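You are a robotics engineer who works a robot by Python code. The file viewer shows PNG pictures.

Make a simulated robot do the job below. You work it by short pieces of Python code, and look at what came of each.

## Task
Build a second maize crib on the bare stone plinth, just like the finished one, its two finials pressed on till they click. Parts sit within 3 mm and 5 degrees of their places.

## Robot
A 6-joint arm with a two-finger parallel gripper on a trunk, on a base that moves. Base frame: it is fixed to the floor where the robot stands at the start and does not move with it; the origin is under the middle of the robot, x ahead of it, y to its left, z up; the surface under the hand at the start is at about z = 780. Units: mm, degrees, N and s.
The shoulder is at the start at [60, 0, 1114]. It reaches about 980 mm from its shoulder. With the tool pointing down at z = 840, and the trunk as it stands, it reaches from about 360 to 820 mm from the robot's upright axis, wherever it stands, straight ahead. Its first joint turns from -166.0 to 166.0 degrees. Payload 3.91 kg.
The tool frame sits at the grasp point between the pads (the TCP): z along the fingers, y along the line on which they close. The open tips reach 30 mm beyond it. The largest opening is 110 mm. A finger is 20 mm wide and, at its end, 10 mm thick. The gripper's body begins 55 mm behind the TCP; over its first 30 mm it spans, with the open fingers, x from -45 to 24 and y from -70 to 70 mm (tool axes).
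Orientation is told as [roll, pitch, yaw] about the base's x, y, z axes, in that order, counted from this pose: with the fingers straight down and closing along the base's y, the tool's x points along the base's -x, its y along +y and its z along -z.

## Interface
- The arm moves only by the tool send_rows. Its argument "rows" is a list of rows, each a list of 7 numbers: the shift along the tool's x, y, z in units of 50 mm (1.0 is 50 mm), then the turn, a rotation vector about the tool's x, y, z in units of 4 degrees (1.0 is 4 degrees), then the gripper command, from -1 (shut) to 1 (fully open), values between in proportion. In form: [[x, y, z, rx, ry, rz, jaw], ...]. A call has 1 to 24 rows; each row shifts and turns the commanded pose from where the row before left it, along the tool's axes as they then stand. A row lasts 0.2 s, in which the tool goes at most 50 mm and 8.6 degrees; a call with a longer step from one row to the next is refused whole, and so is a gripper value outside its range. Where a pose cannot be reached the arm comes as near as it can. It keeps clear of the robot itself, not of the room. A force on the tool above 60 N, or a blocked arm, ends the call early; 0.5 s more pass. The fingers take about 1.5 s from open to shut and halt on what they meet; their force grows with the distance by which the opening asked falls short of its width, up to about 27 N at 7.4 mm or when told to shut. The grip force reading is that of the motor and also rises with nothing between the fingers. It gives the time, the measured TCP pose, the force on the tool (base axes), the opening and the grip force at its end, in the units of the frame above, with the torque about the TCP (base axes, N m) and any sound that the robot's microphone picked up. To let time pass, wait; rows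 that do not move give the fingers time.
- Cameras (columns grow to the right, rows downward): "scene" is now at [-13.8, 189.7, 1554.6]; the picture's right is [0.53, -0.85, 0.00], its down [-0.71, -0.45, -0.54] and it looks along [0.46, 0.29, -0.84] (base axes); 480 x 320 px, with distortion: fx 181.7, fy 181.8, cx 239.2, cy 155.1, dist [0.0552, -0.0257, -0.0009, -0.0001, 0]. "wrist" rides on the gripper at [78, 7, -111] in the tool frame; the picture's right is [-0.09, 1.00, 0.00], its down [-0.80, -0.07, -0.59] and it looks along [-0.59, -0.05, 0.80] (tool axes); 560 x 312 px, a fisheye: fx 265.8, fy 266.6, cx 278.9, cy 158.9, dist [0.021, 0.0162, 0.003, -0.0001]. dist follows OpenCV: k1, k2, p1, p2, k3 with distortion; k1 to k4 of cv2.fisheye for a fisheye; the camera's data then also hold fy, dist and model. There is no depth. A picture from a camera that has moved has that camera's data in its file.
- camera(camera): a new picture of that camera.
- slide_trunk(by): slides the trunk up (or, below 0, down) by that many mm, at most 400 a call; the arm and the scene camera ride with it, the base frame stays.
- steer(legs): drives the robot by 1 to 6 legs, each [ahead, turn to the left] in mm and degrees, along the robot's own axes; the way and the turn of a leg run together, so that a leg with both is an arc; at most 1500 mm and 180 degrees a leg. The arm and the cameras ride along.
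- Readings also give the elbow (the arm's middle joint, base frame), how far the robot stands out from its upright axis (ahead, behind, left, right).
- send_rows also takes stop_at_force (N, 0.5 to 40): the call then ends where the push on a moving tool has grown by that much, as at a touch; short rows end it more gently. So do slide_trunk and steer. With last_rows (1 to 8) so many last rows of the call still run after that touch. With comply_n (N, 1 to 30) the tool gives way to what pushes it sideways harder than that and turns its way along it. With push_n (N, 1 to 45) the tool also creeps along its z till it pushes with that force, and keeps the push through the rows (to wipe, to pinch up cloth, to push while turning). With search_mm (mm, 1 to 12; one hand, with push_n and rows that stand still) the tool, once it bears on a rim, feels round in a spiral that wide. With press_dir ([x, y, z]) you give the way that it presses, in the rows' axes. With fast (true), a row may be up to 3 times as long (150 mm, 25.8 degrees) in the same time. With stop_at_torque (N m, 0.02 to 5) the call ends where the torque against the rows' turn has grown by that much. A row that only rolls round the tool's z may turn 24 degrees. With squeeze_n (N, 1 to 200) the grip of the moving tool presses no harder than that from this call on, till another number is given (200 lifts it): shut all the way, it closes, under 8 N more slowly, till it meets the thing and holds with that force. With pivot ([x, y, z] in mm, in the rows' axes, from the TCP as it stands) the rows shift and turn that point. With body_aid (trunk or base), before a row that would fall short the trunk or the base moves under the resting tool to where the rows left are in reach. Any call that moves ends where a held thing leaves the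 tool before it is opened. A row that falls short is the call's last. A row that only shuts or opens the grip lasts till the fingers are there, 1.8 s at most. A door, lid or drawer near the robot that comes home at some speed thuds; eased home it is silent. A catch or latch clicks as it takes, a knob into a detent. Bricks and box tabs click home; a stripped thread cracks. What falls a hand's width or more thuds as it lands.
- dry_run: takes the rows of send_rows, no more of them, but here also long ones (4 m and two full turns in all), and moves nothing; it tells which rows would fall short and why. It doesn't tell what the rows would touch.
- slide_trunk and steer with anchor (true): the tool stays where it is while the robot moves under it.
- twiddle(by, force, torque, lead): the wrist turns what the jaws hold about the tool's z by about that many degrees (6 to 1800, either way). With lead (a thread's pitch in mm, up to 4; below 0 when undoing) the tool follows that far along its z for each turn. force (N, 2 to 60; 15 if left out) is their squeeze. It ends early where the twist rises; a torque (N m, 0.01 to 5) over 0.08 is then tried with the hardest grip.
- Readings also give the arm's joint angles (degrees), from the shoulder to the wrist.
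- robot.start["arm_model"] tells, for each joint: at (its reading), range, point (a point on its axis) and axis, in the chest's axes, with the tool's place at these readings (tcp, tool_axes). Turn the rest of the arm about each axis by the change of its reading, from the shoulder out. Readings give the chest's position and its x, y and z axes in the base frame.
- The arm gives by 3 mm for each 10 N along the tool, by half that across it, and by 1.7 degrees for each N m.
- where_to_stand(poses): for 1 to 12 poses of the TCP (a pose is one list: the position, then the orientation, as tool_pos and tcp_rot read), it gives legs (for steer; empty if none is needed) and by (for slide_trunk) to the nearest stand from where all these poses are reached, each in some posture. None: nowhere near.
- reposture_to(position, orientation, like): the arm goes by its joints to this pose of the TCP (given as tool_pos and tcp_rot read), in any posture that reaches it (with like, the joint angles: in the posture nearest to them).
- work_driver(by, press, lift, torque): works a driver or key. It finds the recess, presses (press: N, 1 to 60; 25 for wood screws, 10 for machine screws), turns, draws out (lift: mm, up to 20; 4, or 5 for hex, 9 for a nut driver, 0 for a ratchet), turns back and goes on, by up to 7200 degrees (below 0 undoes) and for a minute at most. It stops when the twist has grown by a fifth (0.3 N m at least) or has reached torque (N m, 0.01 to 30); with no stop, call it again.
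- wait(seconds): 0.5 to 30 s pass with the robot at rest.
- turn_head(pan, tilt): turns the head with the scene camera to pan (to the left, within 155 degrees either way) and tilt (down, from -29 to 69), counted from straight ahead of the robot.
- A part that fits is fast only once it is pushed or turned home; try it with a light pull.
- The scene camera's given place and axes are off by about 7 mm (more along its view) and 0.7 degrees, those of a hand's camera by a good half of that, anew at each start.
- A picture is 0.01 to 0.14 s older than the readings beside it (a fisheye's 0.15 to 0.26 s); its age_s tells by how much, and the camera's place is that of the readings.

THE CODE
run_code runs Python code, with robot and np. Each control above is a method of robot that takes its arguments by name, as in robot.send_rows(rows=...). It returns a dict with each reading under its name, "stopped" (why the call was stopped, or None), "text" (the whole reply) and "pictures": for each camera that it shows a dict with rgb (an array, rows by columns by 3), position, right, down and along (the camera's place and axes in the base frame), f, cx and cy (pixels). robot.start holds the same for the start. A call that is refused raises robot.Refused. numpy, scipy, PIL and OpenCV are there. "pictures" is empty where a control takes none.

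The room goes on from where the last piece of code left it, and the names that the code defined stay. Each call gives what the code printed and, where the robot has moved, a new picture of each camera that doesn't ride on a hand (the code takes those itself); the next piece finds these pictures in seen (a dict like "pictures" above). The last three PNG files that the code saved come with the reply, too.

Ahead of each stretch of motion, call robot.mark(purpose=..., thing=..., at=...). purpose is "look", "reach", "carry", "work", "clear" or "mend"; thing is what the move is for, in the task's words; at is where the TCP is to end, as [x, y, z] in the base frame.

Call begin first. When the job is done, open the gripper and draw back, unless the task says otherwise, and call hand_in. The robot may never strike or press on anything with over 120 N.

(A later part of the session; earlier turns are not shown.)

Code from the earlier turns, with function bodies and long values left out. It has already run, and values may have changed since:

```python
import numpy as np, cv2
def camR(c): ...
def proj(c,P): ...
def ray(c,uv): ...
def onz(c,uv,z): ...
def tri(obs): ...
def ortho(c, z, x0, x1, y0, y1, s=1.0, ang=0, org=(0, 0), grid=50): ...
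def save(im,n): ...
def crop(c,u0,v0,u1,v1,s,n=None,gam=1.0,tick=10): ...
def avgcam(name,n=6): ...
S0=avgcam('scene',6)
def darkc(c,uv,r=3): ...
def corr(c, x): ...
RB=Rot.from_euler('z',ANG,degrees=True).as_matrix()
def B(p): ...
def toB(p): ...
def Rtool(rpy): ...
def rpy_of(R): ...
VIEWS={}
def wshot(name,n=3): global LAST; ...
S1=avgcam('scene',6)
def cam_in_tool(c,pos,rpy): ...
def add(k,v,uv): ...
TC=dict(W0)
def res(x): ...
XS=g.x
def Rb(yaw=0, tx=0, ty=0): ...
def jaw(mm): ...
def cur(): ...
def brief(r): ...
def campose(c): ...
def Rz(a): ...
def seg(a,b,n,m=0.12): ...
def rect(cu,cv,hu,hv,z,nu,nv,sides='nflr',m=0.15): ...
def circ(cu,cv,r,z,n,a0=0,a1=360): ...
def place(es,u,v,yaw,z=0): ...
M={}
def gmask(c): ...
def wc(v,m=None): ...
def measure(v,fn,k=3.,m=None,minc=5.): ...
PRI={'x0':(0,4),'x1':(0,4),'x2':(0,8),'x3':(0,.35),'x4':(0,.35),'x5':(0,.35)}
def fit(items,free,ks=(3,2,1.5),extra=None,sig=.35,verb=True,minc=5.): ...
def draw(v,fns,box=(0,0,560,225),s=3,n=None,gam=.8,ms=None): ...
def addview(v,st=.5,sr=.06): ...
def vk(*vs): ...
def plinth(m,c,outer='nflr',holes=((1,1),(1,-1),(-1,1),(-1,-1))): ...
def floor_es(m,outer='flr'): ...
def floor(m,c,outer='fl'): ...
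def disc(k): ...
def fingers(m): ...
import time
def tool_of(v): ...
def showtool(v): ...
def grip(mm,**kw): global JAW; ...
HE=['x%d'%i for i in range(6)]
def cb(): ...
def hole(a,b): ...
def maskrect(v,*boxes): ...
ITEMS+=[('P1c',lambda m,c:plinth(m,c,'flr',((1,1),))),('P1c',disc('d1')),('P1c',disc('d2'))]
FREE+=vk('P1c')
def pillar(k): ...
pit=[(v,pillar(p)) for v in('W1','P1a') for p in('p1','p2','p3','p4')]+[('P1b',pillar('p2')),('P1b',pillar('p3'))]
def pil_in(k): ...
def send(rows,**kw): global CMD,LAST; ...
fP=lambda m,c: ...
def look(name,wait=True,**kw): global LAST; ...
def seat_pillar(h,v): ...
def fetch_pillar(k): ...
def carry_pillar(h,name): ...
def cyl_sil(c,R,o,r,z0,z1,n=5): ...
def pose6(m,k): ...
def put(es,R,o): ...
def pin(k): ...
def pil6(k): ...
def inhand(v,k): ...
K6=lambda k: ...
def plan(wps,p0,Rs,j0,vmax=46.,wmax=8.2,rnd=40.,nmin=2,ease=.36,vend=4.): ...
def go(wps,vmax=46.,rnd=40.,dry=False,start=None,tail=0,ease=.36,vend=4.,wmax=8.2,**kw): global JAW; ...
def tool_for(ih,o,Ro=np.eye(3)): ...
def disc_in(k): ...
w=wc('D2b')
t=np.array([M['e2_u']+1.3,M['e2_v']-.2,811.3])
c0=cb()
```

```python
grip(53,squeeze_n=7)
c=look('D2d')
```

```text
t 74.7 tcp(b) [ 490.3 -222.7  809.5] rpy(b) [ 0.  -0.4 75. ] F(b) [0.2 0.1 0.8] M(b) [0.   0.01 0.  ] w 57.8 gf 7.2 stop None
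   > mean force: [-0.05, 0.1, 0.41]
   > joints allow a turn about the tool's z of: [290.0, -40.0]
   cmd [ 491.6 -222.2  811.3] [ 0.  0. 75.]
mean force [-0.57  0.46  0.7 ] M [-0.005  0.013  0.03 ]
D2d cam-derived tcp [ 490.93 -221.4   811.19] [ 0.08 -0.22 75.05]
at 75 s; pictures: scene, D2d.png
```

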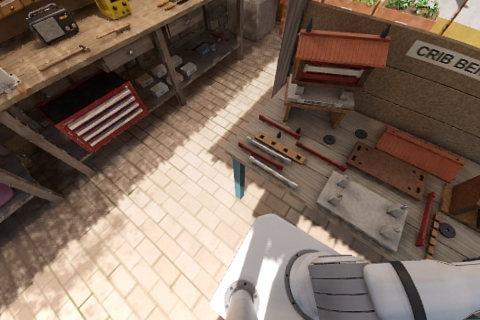

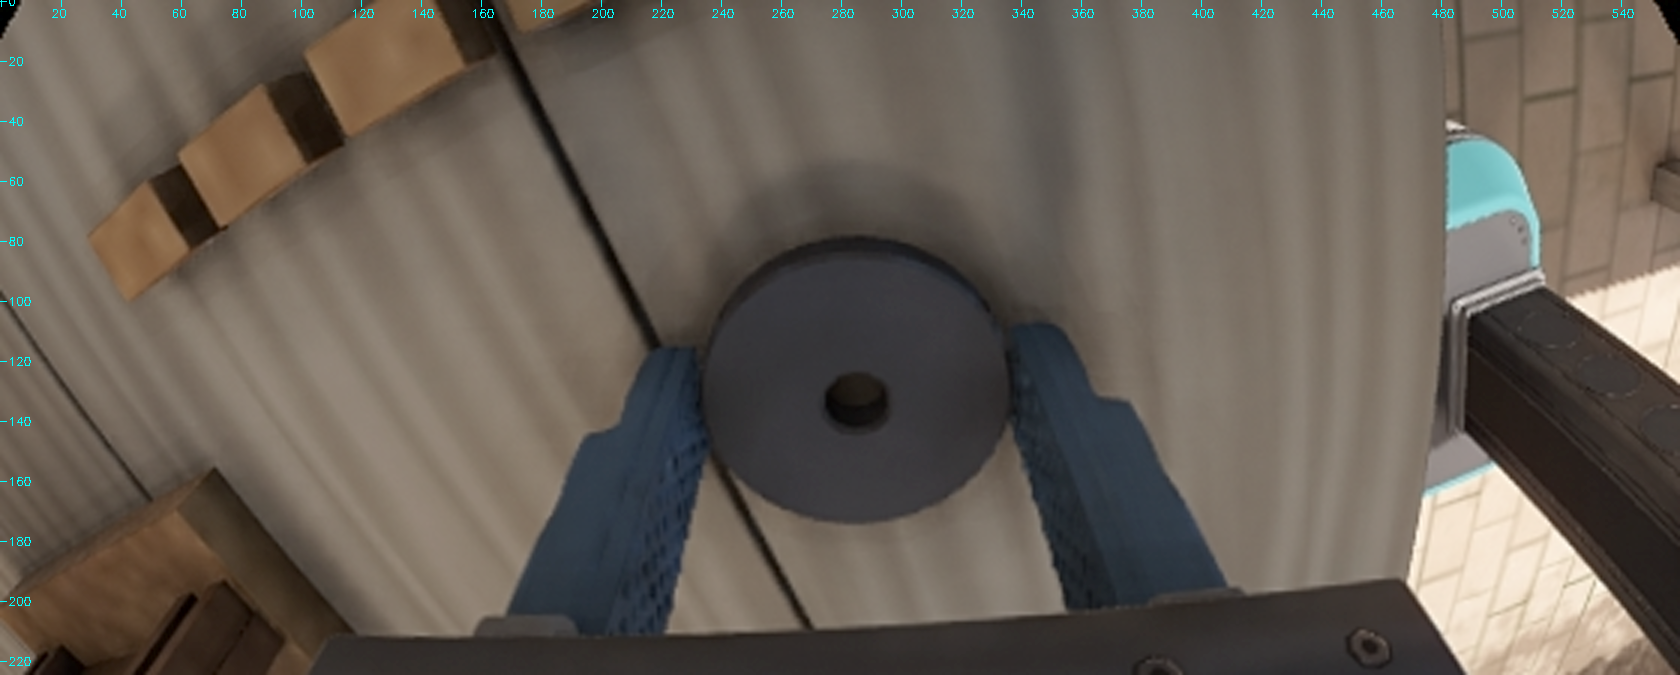

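```python
M.update(g_u=M['e2_u'],g_v=M['e2_v'],g_z=M['d_z'],g_rx=0,g_ry=0,g_a=0)
for k in vk('D2d'): M[k]=0
fit([('D2d',disc_in('g'))],['g_u','g_v','g_z'],ks=(4,2,1.5)); ihd=inhand('D2d','g')[0]; print('disc top in tool',ihd)
PZ=856.3
for k,(a,b) in {'q1':(1,-1),'q2':(-1,-1),'q3':(1,1),'q4':(-1,1)}.items():
    h=hole(a,b); M[k+'_u'],M[k+'_v'],M[k+'_a'],M[k+'_dz']=h[0],h[1],0.,PZ-M['p_zt']; PRI[k+'_u']=(h[0],.7); PRI[k+'_v']=(h[1],.7); PRI[k+'_a']=(0,1.5)
def disc_target(k,R,dz=0): return toB(B([M[k+'_u'],M[k+'_v'],PZ+8+dz])-R@ihd)
t=disc_target('q2',Rb(75))+[1.2,0,0]; print(t)
robot.mark(purpose='carry',thing='first disc',at=list(B(t)))
c0=cb()
go([(c0+[0,0,50],),([450,-80,945],),([t[0],t[1],950],),(t+[0,0,33],)],rnd=30,vmax=40)
c=look('D2e')
```

```text
g_u=491.29(0.08) g_v=-220.13(0.11) g_z=787.74(0.20)
{'D2d': (42, 0.15)}
disc top in tool [-1.23275655 -0.05766479 23.45131303]
[420.99289938  69.73553844 887.75131303]
rows 17
t 79.1 tcp(b) [419.6  69.9 919.3] rpy(b) [ 0.  -0.4 74.9] F(b) [ 0.2 -0.1 -0.2] M(b) [0.   0.01 0.  ] w 57.8 gf 7.6 stop None
   > joints allow a turn about the tool's z of: [270.0, -70.0]
   cmd [421.   69.7 920.8] [ 0.  0. 75.]
mean force [ 0.42  0.48 -1.4 ] M [0.002 0.032 0.   ]
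D2e cam-derived tcp [421.11  71.68 919.87] [-3.000e-02 -2.700e-01  7.501e+01]
at 80 s; pictures: scene, D2e.png
```

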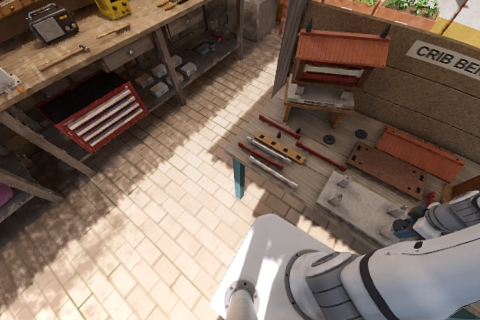

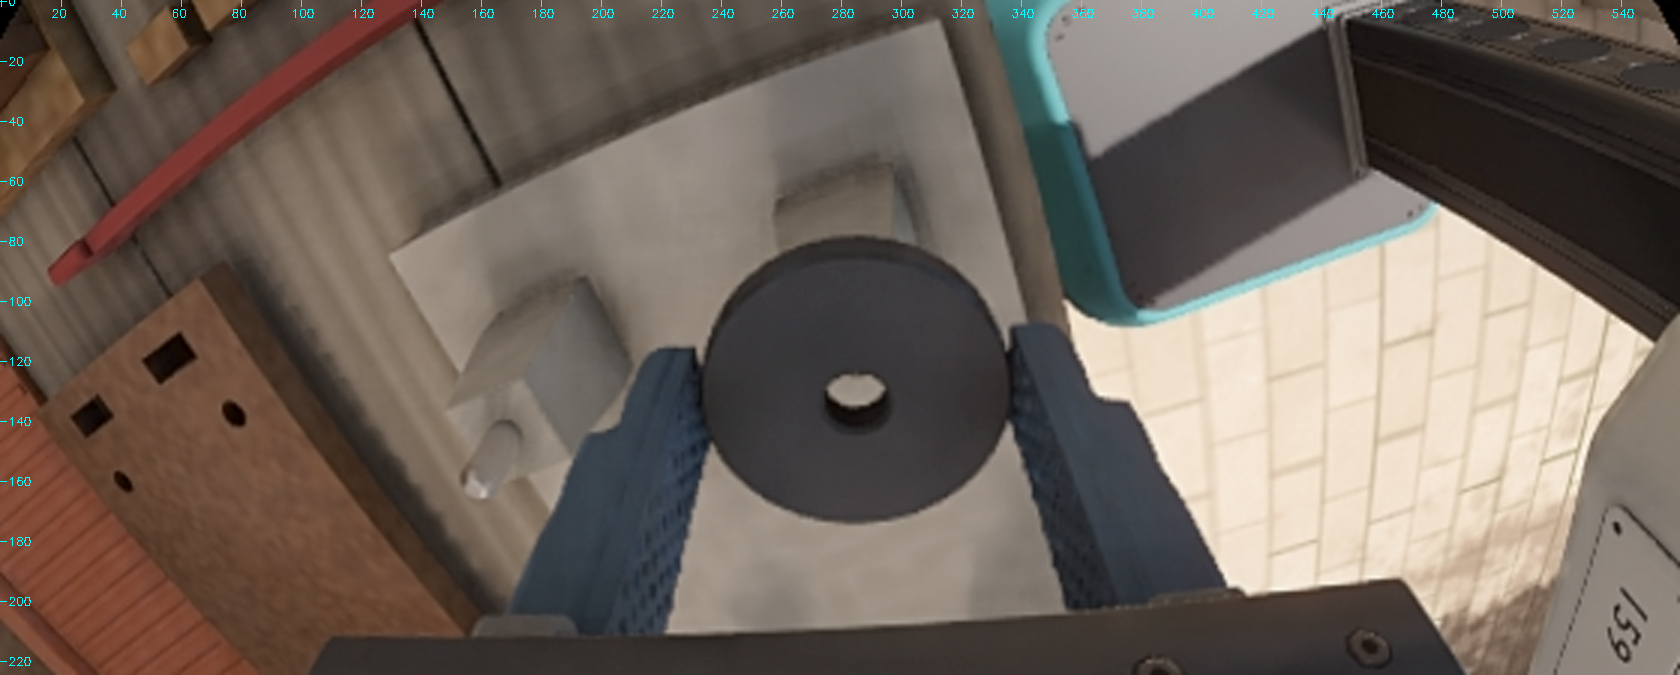

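```python
def pillar_any(k,top=True):
    def fn(m,c):
        t,b=m['p_t'],m['p_b']; zb=m['p_zb']-m['p_zt']-1; zk=m['p_zk']-m['p_zt']
        o=np.array([m[k+'_u'],m[k+'_v'],m['p_zt']+m.get(k+'_dz',0)]); R=Rz(m[k+'_a']); p=R.T@(toB(VIEWS_POS(c))-np.array([M[k+'_u'],M[k+'_v'],o[2]]))
        es=[]
        for a in range(4):
            Q=Rz(90*a); q=Q.T@p
            if q[0]>b+12:
                es+=[seg(Q@[b,-b,zb],Q@[b,b,zb],5)]
                if top: es+=[seg(Q@[t,-t,0],Q@[t,t,0],5)]+[seg(Q@[t,s*t,0],Q@[b,s*b,zk],5) for s in(1,-1)]
        if top: es+=cyl_sil(c,R,o,m['pin_r'],4,m['pin_h']-6)+circ(0,0,m['pin_t'],m['pin_h'],8)
        return put(es,R,o)
    return fn
VIEWS_POS=lambda c:c['p0']
_wc=wc
def wc(v,m=None):
    c=_wc(v,m); c['p0']=VIEWS[v]['position']; return c
def fit(items,free,ks=(3,2,1.5),extra=None,sig=.35,verb=True,minc=5.):
    free=list(free)
    class T(dict):
        def __getitem__(s,k): s.used.add(k); return dict.__getitem__(s,k)
        def get(s,k,d=None): s.used.add(k); return dict.get(s,k,d)
    for k in ks:
        ms=[measure(v,fn,k,minc=minc) for v,fn in items]
        def rr(e,m):
            c=wc(e['v'],m); P,_=e['fn'](m,c); return ((proj(c,P@RB.T)-e['q'])*e['n']).sum(1)/sig
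        for e in ms:
            t=T(M); t.used=set(); rr(e,t); e['dep']=[i for i,q in enumerate(free) if q in t.used]
        for it in range(6):
            A=np.eye(len(free))/200**2; g=np.zeros(len(free))
            for e in ms:
                z=rr(e,M); w=e['w']**2/(1+z*z/2); J=np.zeros((len(z),len(e['dep'])))
                for j,i in enumerate(e['dep']):
                    o=M[free[i]]; M[free[i]]=o+1e-3; J[:,j]=(rr(e,M)-z)/1e-3; M[free[i]]=o
                ix=np.ix_(e['dep'],e['dep']); A[ix]+=J.T@(J*w[:,None]); g[e['dep']]+=J.T@(w*z)
            for i,q in enumerate(free):
                if q in PRI: A[i,i]+=1/PRI[q][1]**2; g[i]+=(M[q]-PRI[q][0])/PRI[q][1]**2
            if extra:
                z=np.asarray(extra(M)); J=np.zeros((len(z),len(free)))
                for i,q in enumerate(free):
                    o=M[q]; M[q]=o+1e-3; J[:,i]=(np.asarray(extra(M))-z)/1e-3; M[q]=o
                A+=J.T@J; g+=J.T@z
            dx=-np.linalg.solve(A,g); dx*=min(1,8/np.abs(dx).max())
            for q,d in zip(free,dx): M[q]+=d
            if np.abs(dx).max()<.01: break
    sd=np.sqrt(np.diag(np.linalg.inv(A)))
    if verb:
        s=' '.join('%s=%.2f(%.2f)'%(q,M[q],s_) for q,s_ in zip(free,sd) if not(q[-2:-1]=='.' and q[-1].isdigit()))
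        if s: print(s)
        o={}
        for e in ms: o.setdefault(e['v'],[]).extend(rr(e,M)[e['w']>.3]*sig)
        print({v:(len(z),round(float(np.median(np.abs(z))),2)) for v,z in o.items() if len(z)})
    return ms
maskrect('D2e',(230,75,340,178))
fit([('D2e',lambda m,c:plinth(m,c,'nfr',())),('D2e',lambda m,c:floor(m,c,'r'))],vk('D2e'),ks=(4,2,1.5)); showtool('D2e')
ITEMS=[it for it in ITEMS if not(it[1].__name__=='fn' and 'pillar' in it[1].__qualname__)]+pit
ITEMS+=[('P1d',lambda m,c:plinth(m,c,'flr',((1,1),))),('P1d',disc('d1')),('P1d',disc('d2')),('P2d',fP),('P2d',disc('d2')),('P2e',fP),('P2e',disc('d2')),
 ('D2a',disc('d2')),('D2a',disc('d1')),('D2t',disc('d1')),('D2t',disc('e2')),('D2c',disc('e2')),('D2e',lambda m,c:plinth(m,c,'nfr',())),('D2e',lambda m,c:floor(m,c,'r')),('D2e',pillar_any('q1')),('D2e',pillar_any('q2',False)),
 ('P3c',lambda m,c:plinth(m,c,'fl',())),('P3c',pillar_any('q1')),('P4c',lambda m,c:plinth(m,c,'nl',())),('P4c',pillar_any('q2'))]
BV=['W0','W1','P1a','P1b','P1c','P1d','P2d','P2e','D2a','D2t','D2c','D2e','P3c','P4c']
for v in BV:
    if v not in('P1a','P1c'):
        for i in range(3): PRI[v+'.%d'%i]=(0,.6)
for k in('q1','q2'): PRI.pop(k+'_u'); PRI.pop(k+'_v')
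FREE=[q for q in FREE if not(q[-2:-1]=='.' and q[-1].isdigit())]+vk(*BV)+['p_zk','e2_u','e2_v','q1_u','q1_v','q1_a','q1_dz','q2_u','q2_v','q2_a','q2_dz']
t0=time.time(); ms=fit(ITEMS,FREE,ks=(2,1.5),extra=fingers); print(time.time()-t0)
print(np.array([M[k] for k in vk(*BV)]).reshape(-1,6).round(2), fingers(M).round(1))
showtool('D2e'); print(hole(1,-1),hole(-1,-1))
```

```text
{'D2e': (82, 0.1)}
D2e tool [419.76  69.32 920.01] [-4.000e-02 -1.900e-01  7.492e+01]
x0=-4.68(0.23) x1=-1.32(0.89) x2=11.26(1.26) x3=0.39(0.04) x4=0.12(0.04) x5=-0.57(0.05) f_w=9.69(0.21) f_z=29.52(1.44) pl_u=467.45(0.30) pl_v=171.54(0.27) pl_a=0.19(0.06) pl_z=802.78(1.52) pl_hu=89.63(0.09) pl_hv=149.62(0.14) hs_u=47.81(0.07) hs_v=99.65(0.10) ph=10.28(0.04) fl_u=704.60(0.37) fl_v=143.14(0.31) fl_a=0.13(0.07) fl_z=809.07(1.53) fl_hu=74.74(0.30) fl_hv=149.30(0.19) fh=5.61(0.07) sl_u=34.86(0.13) sl_v=131.57(0.14) sl_hu=15.05(0.12) sl_hv=6.04(0.07) d_r=28.74(0.05) d_t=8.14(0.14) d_z=788.11(1.53) d_h=5.75(0.06) p_t=13.04(0.04) p_b=16.92(0.07) p_zt=849.59(1.56) p_zb=795.91(1.58) d1_u=580.95(0.33) d1_v=-124.30(0.30) d2_u=439.22(0.33) d2_v=-140.82(0.32) d3_u=855.17(0.58) d3_v=290.34(0.47) d4_u=726.80(0.54) d4_v=405.81(0.45) p1_u=529.58(0.50) p1_v=482.14(0.42) p1_a=0.27(0.34) p2_u=529.36(0.55) p2_v=552.11(0.49) p2_a=0.58(0.19) p3_u=529.17(0.60) p3_v=622.16(0.59) p3_a=0.38(0.20) p4_u=528.96(0.66) p4_v=692.10(0.71) p4_a=0.10(0.32) p_zk=810.36(1.77) e2_u=490.06(0.37) e2_v=-220.49(0.36) q1_u=515.68(0.37) q1_v=72.31(0.31) q1_a=0.60(0.38) q1_dz=7.37(0.54) q2_u=419.53(0.35) q2_v=72.11(0.46) q2_a=0.11(0.38) q2_dz=7.06(0.78)
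{'W0': (251, 0.09), 'W1': (498, 0.11), 'P1a': (291, 0.1), 'P1b': (127, 0.1), 'P1c': (114, 0.08), 'P1d': (108, 0.07), 'P2d': (110, 0.05), 'P2e': (107, 0.05), 'D2a': (58, 0.11), 'D2t': (44, 0.07), 'D2c': (35, 0.15), 'D2e': (125, 0.12), 'P3c': (74, 0.12), 'P4c': (84, 0.1)}
13.786046743392944
[[ 0.74 -0.31  0.46 -0.01 -0.05  0.02]
 [ 0.52  0.32  1.34  0.03  0.04 -0.1 ]
 [-0.01 -1.05 -0.73  0.01  0.01 -0.  ]
 [-0.15 -0.57 -0.31  0.03 -0.   -0.02]
 [-0.22  0.44 -1.19  0.    0.07  0.07]
 [ 0.17  0.81  0.02 -0.02  0.03 -0.05]
 [ 0.4   0.54  0.37 -0.04 -0.01 -0.02]
 [ 0.63 -0.47 -0.67  0.02  0.06 -0.01]
 [ 0.96 -0.63 -0.04  0.02  0.01  0.04]
 [-1.61 -0.15 -1.01  0.01 -0.06  0.01]
 [ 0.65  0.25 -0.37 -0.01  0.02  0.  ]
 [ 0.58 -1.01 -0.8   0.04 -0.03  0.05]
 [-0.41 -0.46  0.23 -0.01  0.    0.  ]
 [ 0.42  0.52  0.16 -0.03  0.02  0.02]] [-0.6  0.5  0.2  1.4 -1.5  0.1 -1.8 -0.4]
D2e tool [420.17  70.58 919.86] [-2.000e-02 -2.300e-01  7.495e+01]
[515.573887    72.04686805   0.        ] [419.96413446  71.73712632   0.        ]
at 80 s; pictures: none, as the robot has not moved
```

```python
PZ=M['p_zt']+7.3
for k,(a,b) in {'q1':(1,-1),'q2':(-1,-1),'q3':(1,1),'q4':(-1,1)}.items():
    h=hole(a,b); PRI[k+'_u']=(h[0],.6); PRI[k+'_v']=(h[1],.6); M[k+'_dz']=7.3
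    if k in('q3','q4'): M[k+'_u'],M[k+'_v']=h[:2]
def held_disc(v):
    keep=VIEWS[v].get('mask'); VIEWS[v]['mask']=gmask(VIEWS[v])
    p,R=tool_of(v); o=toB(p+R@ihd); M.update(g_u=o[0],g_v=o[1],g_z=o[2],g_rx=0,g_ry=0,g_a=0)
    fit([(v,disc_in('g'))],['g_u','g_v','g_z'],ks=(4,2,1.5))
    if keep is not None: VIEWS[v]['mask']=keep
    print('in tool',inhand(v,'g')[0].round(2)); return np.array([M['g_u'],M['g_v'],M['g_z']])
def seat_disc(v,k):
    o=held_disc(v); e=np.array([M[k+'_u'],M[k+'_v'],PZ+8])-o; print('error',e.round(2))
    assert np.hypot(e[0],e[1])<4
    c0=cb(); f_=.8
    return go([(c0+[f_*e[0],f_*e[1],-5],),(c0+[f_*e[0],f_*e[1],e[2]-1.5],)],vmax=5,rnd=2,stop_at_force=4)
r=seat_disc('D2e','q2')
c=look('D2f')
```

```text
g_u=419.99(0.07) g_v=71.35(0.10) g_z=897.29(0.19)
{'D2e': (42, 0.1)}
in tool [-0.61  0.38 22.58]
error [ -0.46   0.76 -32.4 ]
rows 8
t 81.9 tcp(b) [419.3  70.6 888.1] rpy(b) [ 0.  -0.4 74.9] F(b) [-0.5 -0.3  0.6] M(b) [-0.   -0.03 -0.03] w 57.4 gf 7.8 stop stopped in row 8: the force on the tool changed by as much as was asked; the commanded pose now lies on the row's line, as far along as the tool got
   > joints allow a turn about the tool's z of: [270.0, -70.0]
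   > stopped in row 8: the force on the tool changed by as much as was asked; the commanded pose now lies on the row's line, as far along as the tool got
   cmd [420.6  70.3 888.1] [ 0.  0. 75.]
mean force [-0.33  0.25 -0.1 ] M [-0.005  0.013  0.01 ]
D2f cam-derived tcp [419.71  72.13 888.42] [ 0.   -0.16 74.95]
at 82 s; pictures: scene, D2f.png
```

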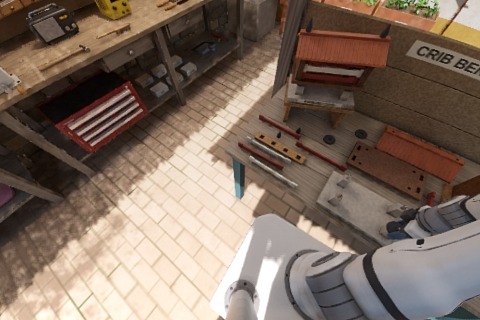

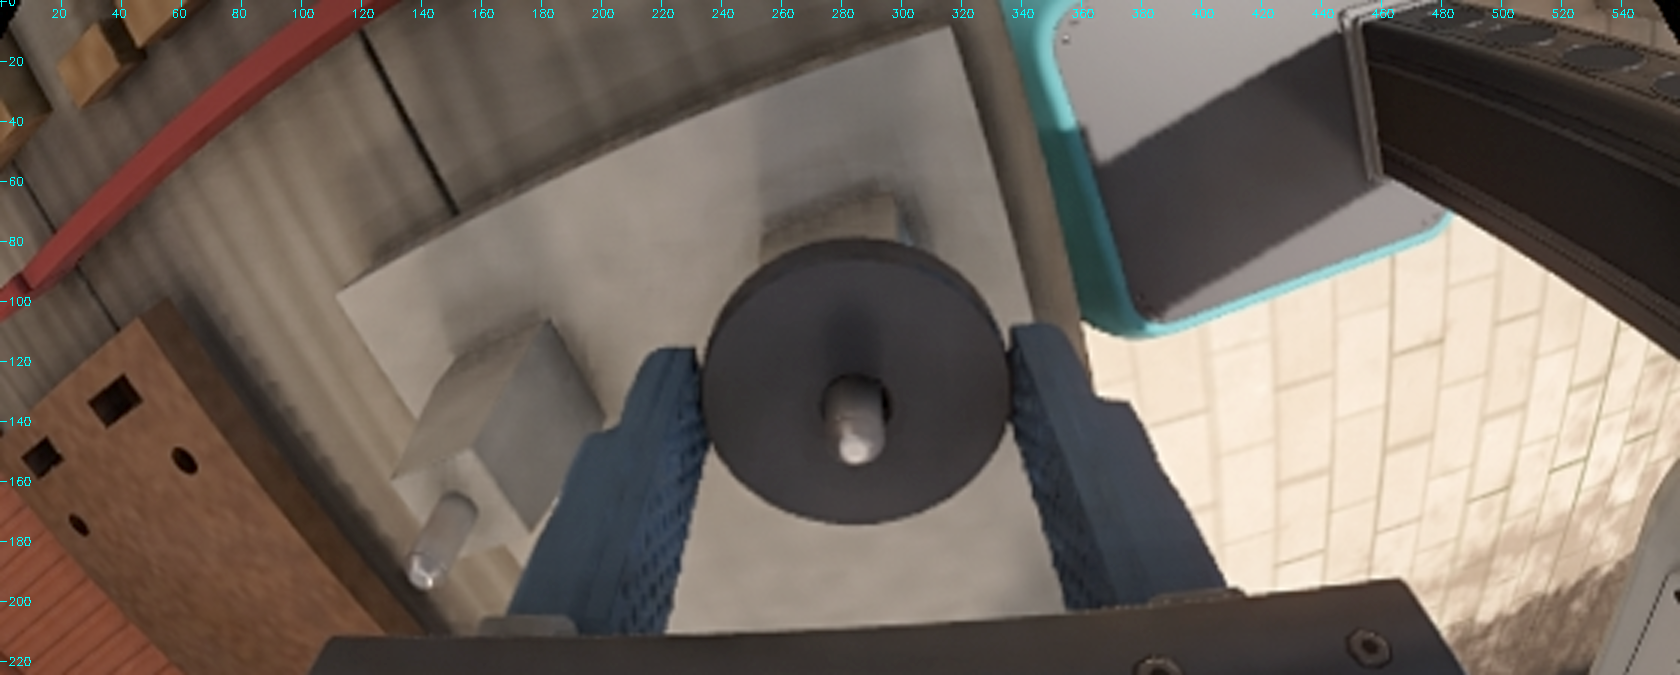

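```python
def T3(*o):
    P,e=tri([(wc(v),uv) for v,uv in o]); return toB(P).round(1),np.abs(np.array(e)).max()
def Z(v,uv,z): return toB(onz(wc(v),uv,z)).round(1)
print('g1 near-left-bottom',T3(('W0',(337,114.5)),('W1',(69.5,116))))
print('g1 near-left-top',T3(('W0',(350,147)),('W1',(39.5,142))))
print('g2 near-left-top',T3(('W0',(290,171.5)),('W1',(11,143))))
print('rack near-left',T3(('W0',(348.5,108)),('W1',(77.5,113))))
print('tooth',T3(('W0',(341.2,95.3)),('W1',(73.7,101))),T3(('W0',(348.5,92)),('W1',(79,100.5))))
crop(VIEWS['D2a'],0,55,240,225,6,'c1.png',.6)
crop(VIEWS['P1c'],0,0,200,225,5,'c2.png',.7)
# hand: overlay a guessed box model on the head pictures
def hand_pts(p,R,boxes):
    o=[]
    for (x0,x1,y0,y1,z0,z1) in boxes:
        C=np.array([[x,y,z] for x in(x0,x1) for y in(y0,y1) for z in(z0,z1)])
        for i in range(8):
            for b in(1,2,4):
                if not i&b: o.append((p+R@C[i],p+R@C[i|b]))
    return o
HB=[(-45,24,-70,70,-85,-55),(-10,10,55,65,-55,30),(-10,10,-65,-55,-55,30),(-40,40,-40,40,-205,-125),(62,95,-20,26,-135,-100)]
ims=[]
for S,v,box in((S0,'W0',(330,30,440,150)),(S1,'W1',(330,30,440,150))):
    s=corr(S,XS); p,R=tool_of(v); im=crop(S,*box,8,None,.9)
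    for a,b in hand_pts(p,R,HB):
        q=(proj(s,np.array([a,b]))-box[:2]+.5)*8; cv2.line(im,tuple(q[0].astype(int)),tuple(q[1].astype(int)),(0,255,0),1)
    ims.append(im)
save(np.hstack(ims),'c3.png')
```

```text
g1 near-left-bottom (array([ 650.2, -110.4,  801.2]), np.float64(0.48))
g1 near-left-top (array([ 650.7, -110. ,  905.7]), np.float64(0.02))
g2 near-left-top (array([ 651.2, -209.9,  905.7]), np.float64(0.02))
rack near-left (array([647.2, -86.3, 798.5]), np.float64(0.18))
tooth (array([620.3, -89.6, 794.1]), np.float64(0.12)) (array([620.9, -75.1, 792.6]), np.float64(0.05))
at 82 s; pictures: c1.png, c2.png, c3.png
```

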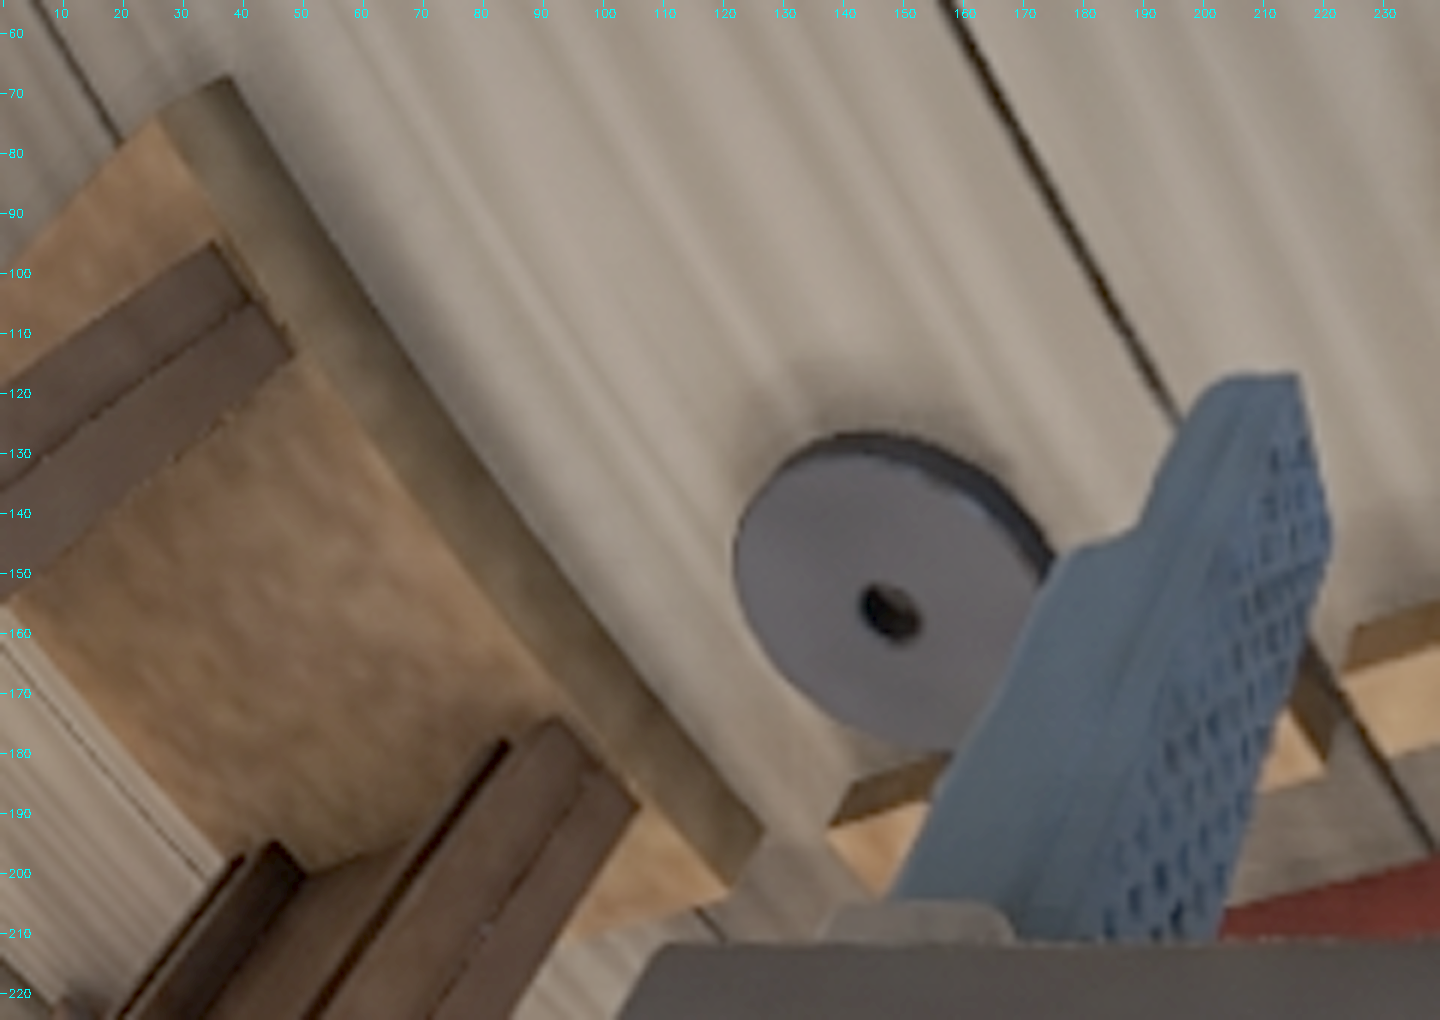

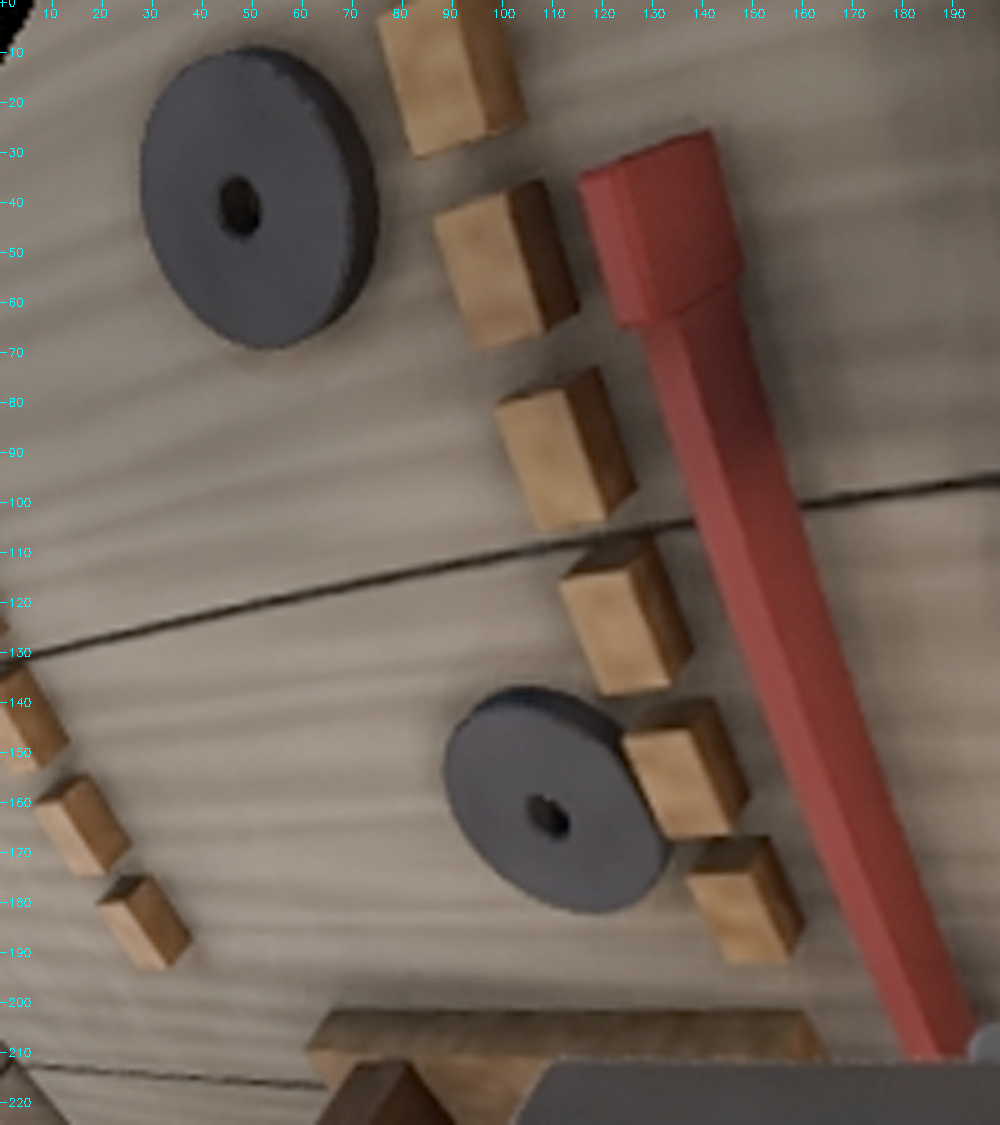

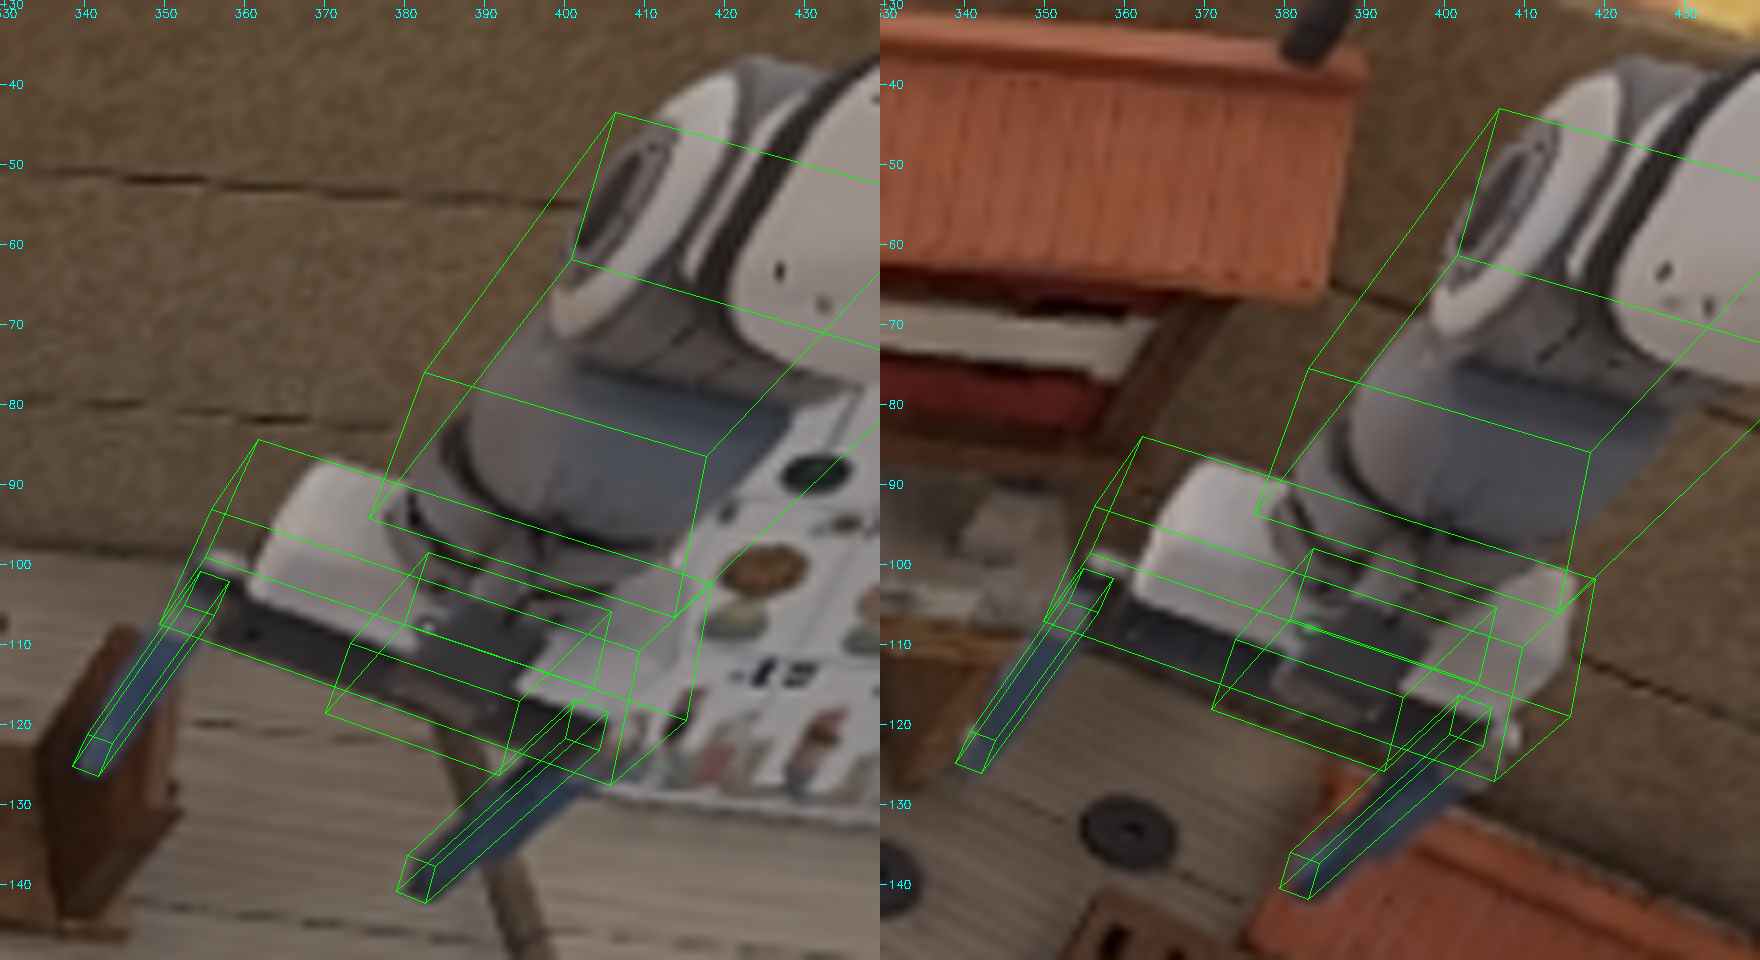

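```python
t_=corr(TC,np.array([M[k] for k in HE])); print('camera in tool',t_['position'].round(1))
for n,uv in (('rail bottom R',(110,211.5)),('rail bottom L',(470,194))): print(n,onz(t_,uv,-55).round(1))
def onx(c,uv,x):
    d=ray(c,uv); return c['position']+d*(x-c['position'][0])/d[0]
x_=onz(t_,(470,194),-55)[0]
for n,uv in (('rail top R',(84,260)),('rail top L',(498,240)),('white R',(85,270)),('white L',(497,252)),('white R2',(65,311)),('white L2',(530,305))): print(n,onx(t_,uv,x_).round(1),onx(t_,uv,24).round(1))
robot.mark(purpose='clear',thing='first disc',at=list(B([420,71,935])))
grip(72)
robot.mark(purpose='reach',thing='second disc',at=list(B([581,-124.3,811])))
c0=cb()
go([([c0[0],c0[1],945],),([575,-120,945],Rb(90)),([578,-124.6,880],Rb(90))],rnd=35)
c=look('D1a')
fit([('D1a',disc('d1'))],vk('D1a'),ks=(4,2,1.5)); showtool('D1a')
```

```text
camera in tool [  73.4    3.4 -102.6]
rail bottom R [ 22.8 -53.3 -55. ]
rail bottom L [ 21.6  56.4 -55. ]
rail top R [ 21.6 -54.4 -72.6] [ 24.  -51.7 -74. ]
rail top L [ 21.6  55.7 -72.5] [ 24.   53.3 -73.9]
white R [ 21.6 -52.2 -75.7] [ 24.  -49.7 -76.9]
white L [ 21.6  53.2 -75.9] [ 24.   50.9 -77.1]
white R2 [ 21.6 -52.5 -88. ] [ 24.  -49.9 -88.7]
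white L2 [ 21.6  54.5 -91.3] [ 24.   52.1 -91.8]
t 83.2 tcp(b) [419.4  70.6 887.9] rpy(b) [ 0.  -0.4 75. ] F(b) [-0.4  0.2  0. ] M(b) [ 0.    0.03 -0.01] w 72.8 gf 0.0 stop None
   > mean force: [0.1, -0.2, -0.03]
   > joints allow a turn about the tool's z of: [270.0, -70.0]
   cmd [420.6  70.3 888.1] [ 0.  0. 75.]
rows 15
t 86.5 tcp(b) [ 577.7 -124.9  880.3] rpy(b) [ 0.  -0.1 89.8] F(b) [-0.1  0.5  0. ] M(b) [-0.02  0.02  0.02] w 72.8 gf 0.1 stop None
   > joints allow a turn about the tool's z of: [300.0, -40.0]
   cmd [ 578.  -124.6  880. ] [ 0.  0. 90.]
mean force [ 0.93  0.15 -0.9 ] M [-0.008 -0.018 -0.03 ]
D1a cam-derived tcp [ 576.32 -122.75  880.76] [-0.1  -0.26 89.77]
{'D1a': (35, 0.19)}
D1a tool [ 575.7  -123.85  880.3 ] [-8.000e-02 -2.200e-01  8.978e+01]
at 87 s; pictures: scene, D1a.png
```

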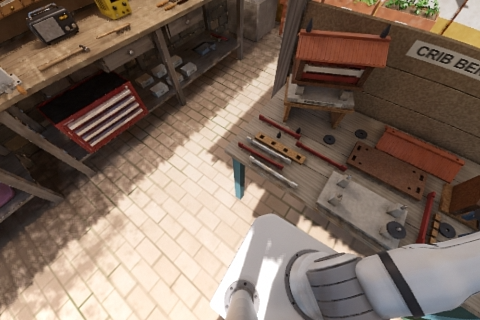

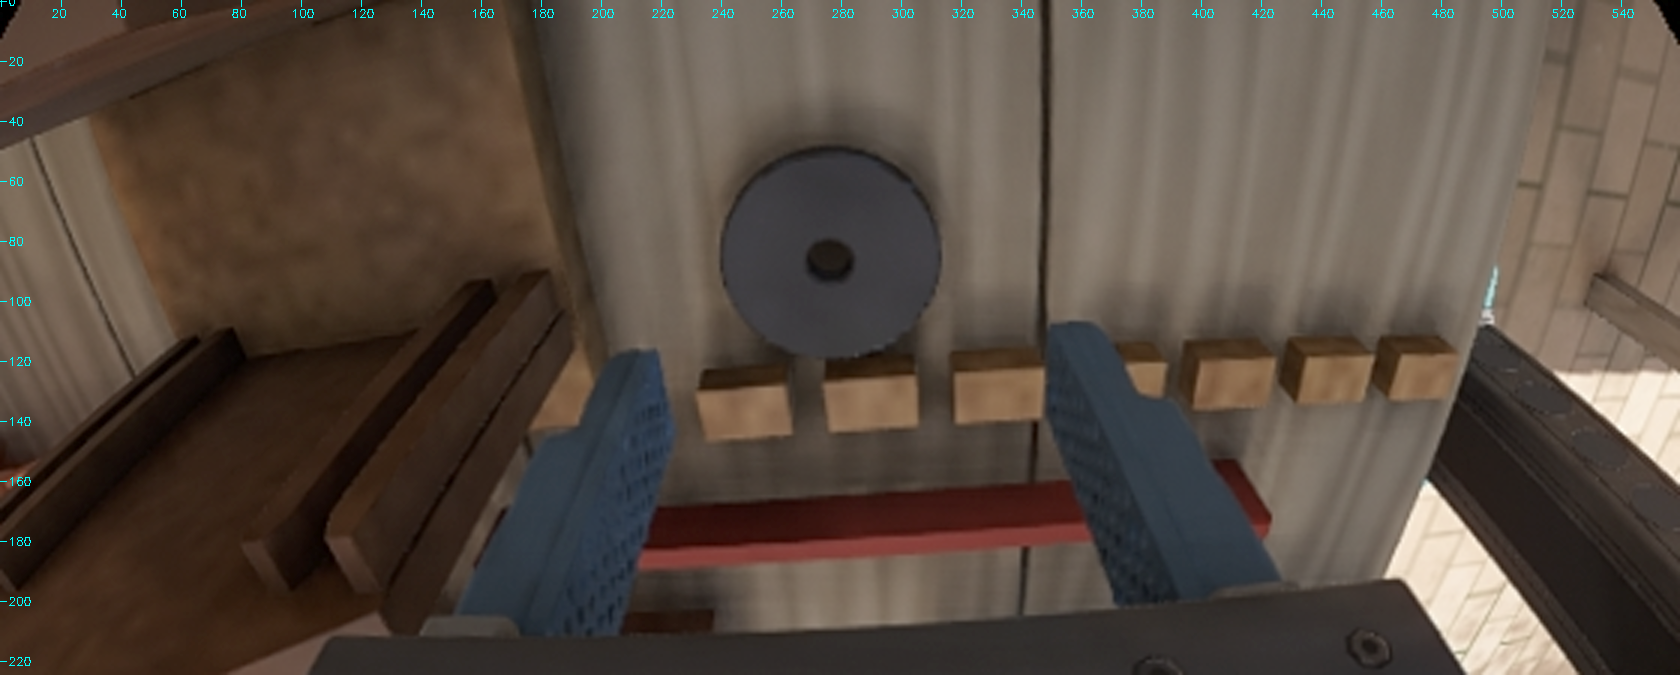

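```python
go([([582.2,-125,850],None,70),([582.2,-125,811.5],None,69)],vmax=22,vend=3,rnd=15)
grip(53,squeeze_n=7)
c=look('D1b',wait=False,show=True)
o=held_disc('D1b'); ihd=inhand('D1b','g')[0]
```

```text
rows 9
t 89.1 tcp(b) [ 579.4 -123.5  809.6] rpy(b) [ 0.   0.  89.8] F(b) [ 0.2 -0.3 -0.3] M(b) [-0.03 -0.02 -0.01] w 69.6 gf 0.1 stop None
   > joints allow a turn about the tool's z of: [300.0, -40.0]
   cmd [ 582.2 -125.   811.5] [ 0.  0. 90.]
t 90.7 tcp(b) [ 579.7 -123.6  809.7] rpy(b) [ 0.   0.  89.8] F(b) [-0.7  0.3  1.1] M(b) [-0.03  0.07 -0.01] w 56.9 gf 6.4 stop None
   > mean force: [-0.38, -0.18, 0.68]
   > joints allow a turn about the tool's z of: [300.0, -40.0]
   cmd [ 582.2 -125.   811.5] [ 0.  0. 90.]
D1b cam-derived tcp [ 580.18 -123.39  810.13] [-3.000e-02  5.000e-02  8.977e+01]
g_u=579.78(0.08) g_v=-124.44(0.12) g_z=787.97(0.22)
{'D1b': (39, 0.12)}
in tool [ 1.03  0.41 22.17]
at 91 s; pictures: scene, D1b.png
```

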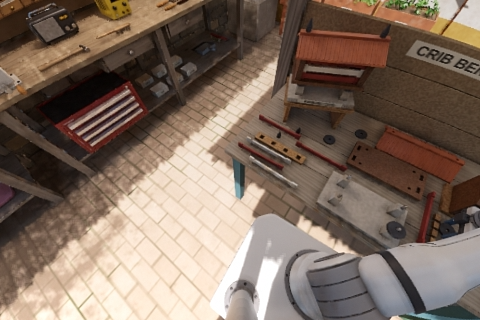

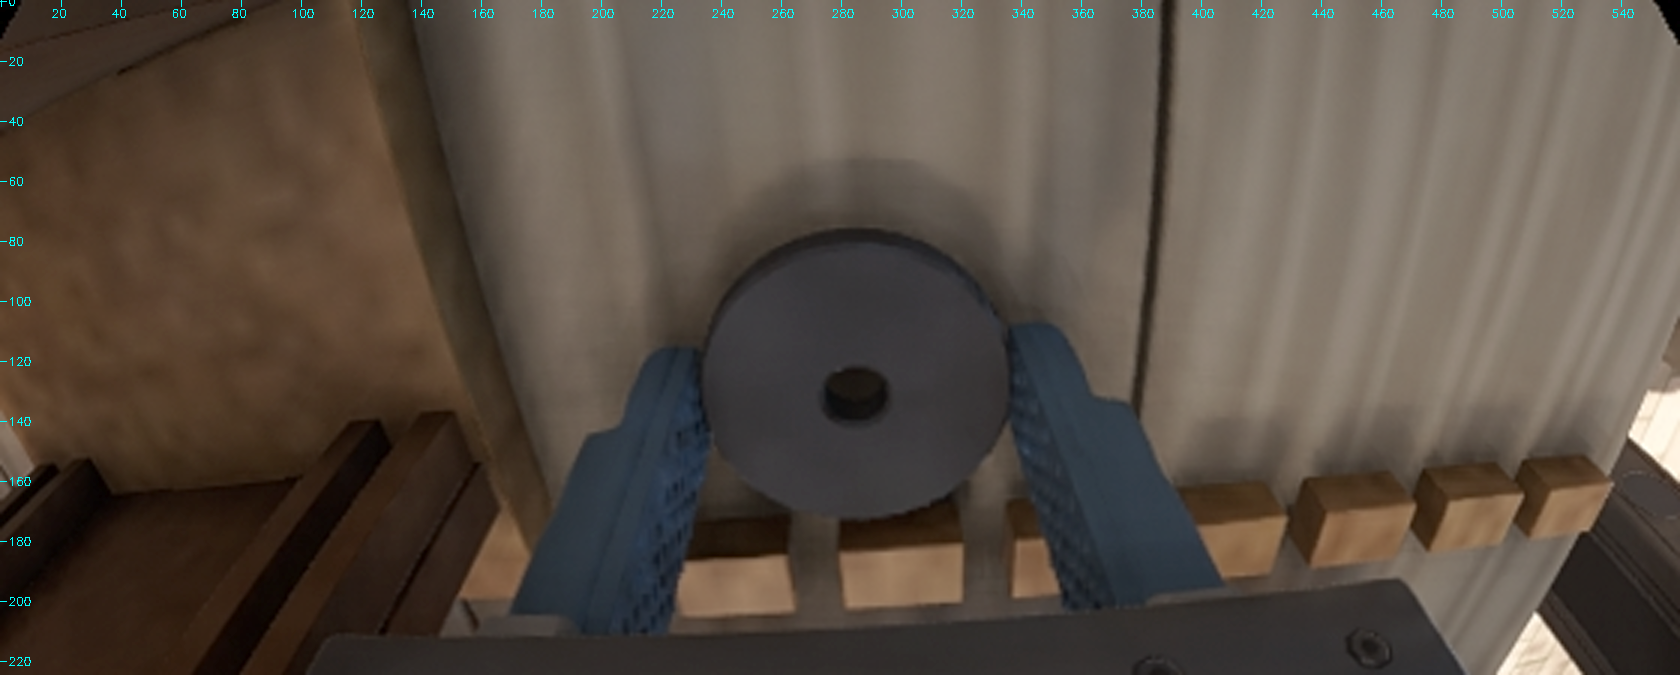

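```python
def carry_disc(k,yaw,name,via):
    t=disc_target(k,Rb(yaw))+[1.0,-.7,0]
    robot.mark(purpose='carry',thing=name,at=list(B(t)))
    go(via+[([t[0],t[1],950],Rb(yaw)),(t+[0,0,33],)],rnd=30,vmax=40)
c0=cb()
carry_disc('q1',60,'second disc',[(c0+[-2,-1,40],),([560,-100,935],)])
c=look('D1c'); maskrect('D1c',(230,72,340,178))
fit([('D1c',lambda m,c:plinth(m,c,'nr',())),('D1c',lambda m,c:floor(m,c,'r'))],vk('D1c'),ks=(4,2,1.5)); showtool('D1c')
o=held_disc('D1c'); print(np.array([M['q1_u'],M['q1_v'],PZ+8])-o)
```

```text
rows 15
t 94.0 tcp(b) [514.5  73.3 921.9] rpy(b) [ 0.2  0.1 60. ] F(b) [ 0.6 -0.3 -0.7] M(b) [-0.02 -0.01 -0.01] w 56.9 gf 5.9 stop None
   > joints allow a turn about the tool's z of: [250.0, -90.0]
   cmd [517.6  72.3 920.1] [ 0.  0. 60.]
mean force [-0.45  0.73 -0.3 ] M [ 0.009 -0.004 -0.02 ]
D1c cam-derived tcp [516.06  74.26 920.33] [7.000e-02 4.000e-02 5.997e+01]
{'D1c': (74, 0.17)}
D1c tool [517.79  73.13 917.48] [-0.06  0.07 59.89]
g_u=517.07(0.07) g_v=72.58(0.09) g_z=894.87(0.18)
{'D1c': (42, 0.11)}
in tool [ 0.81  0.37 22.61]
[ -1.38453331  -0.26476372 -29.9779072 ]
at 95 s; pictures: scene, D1c.png
```

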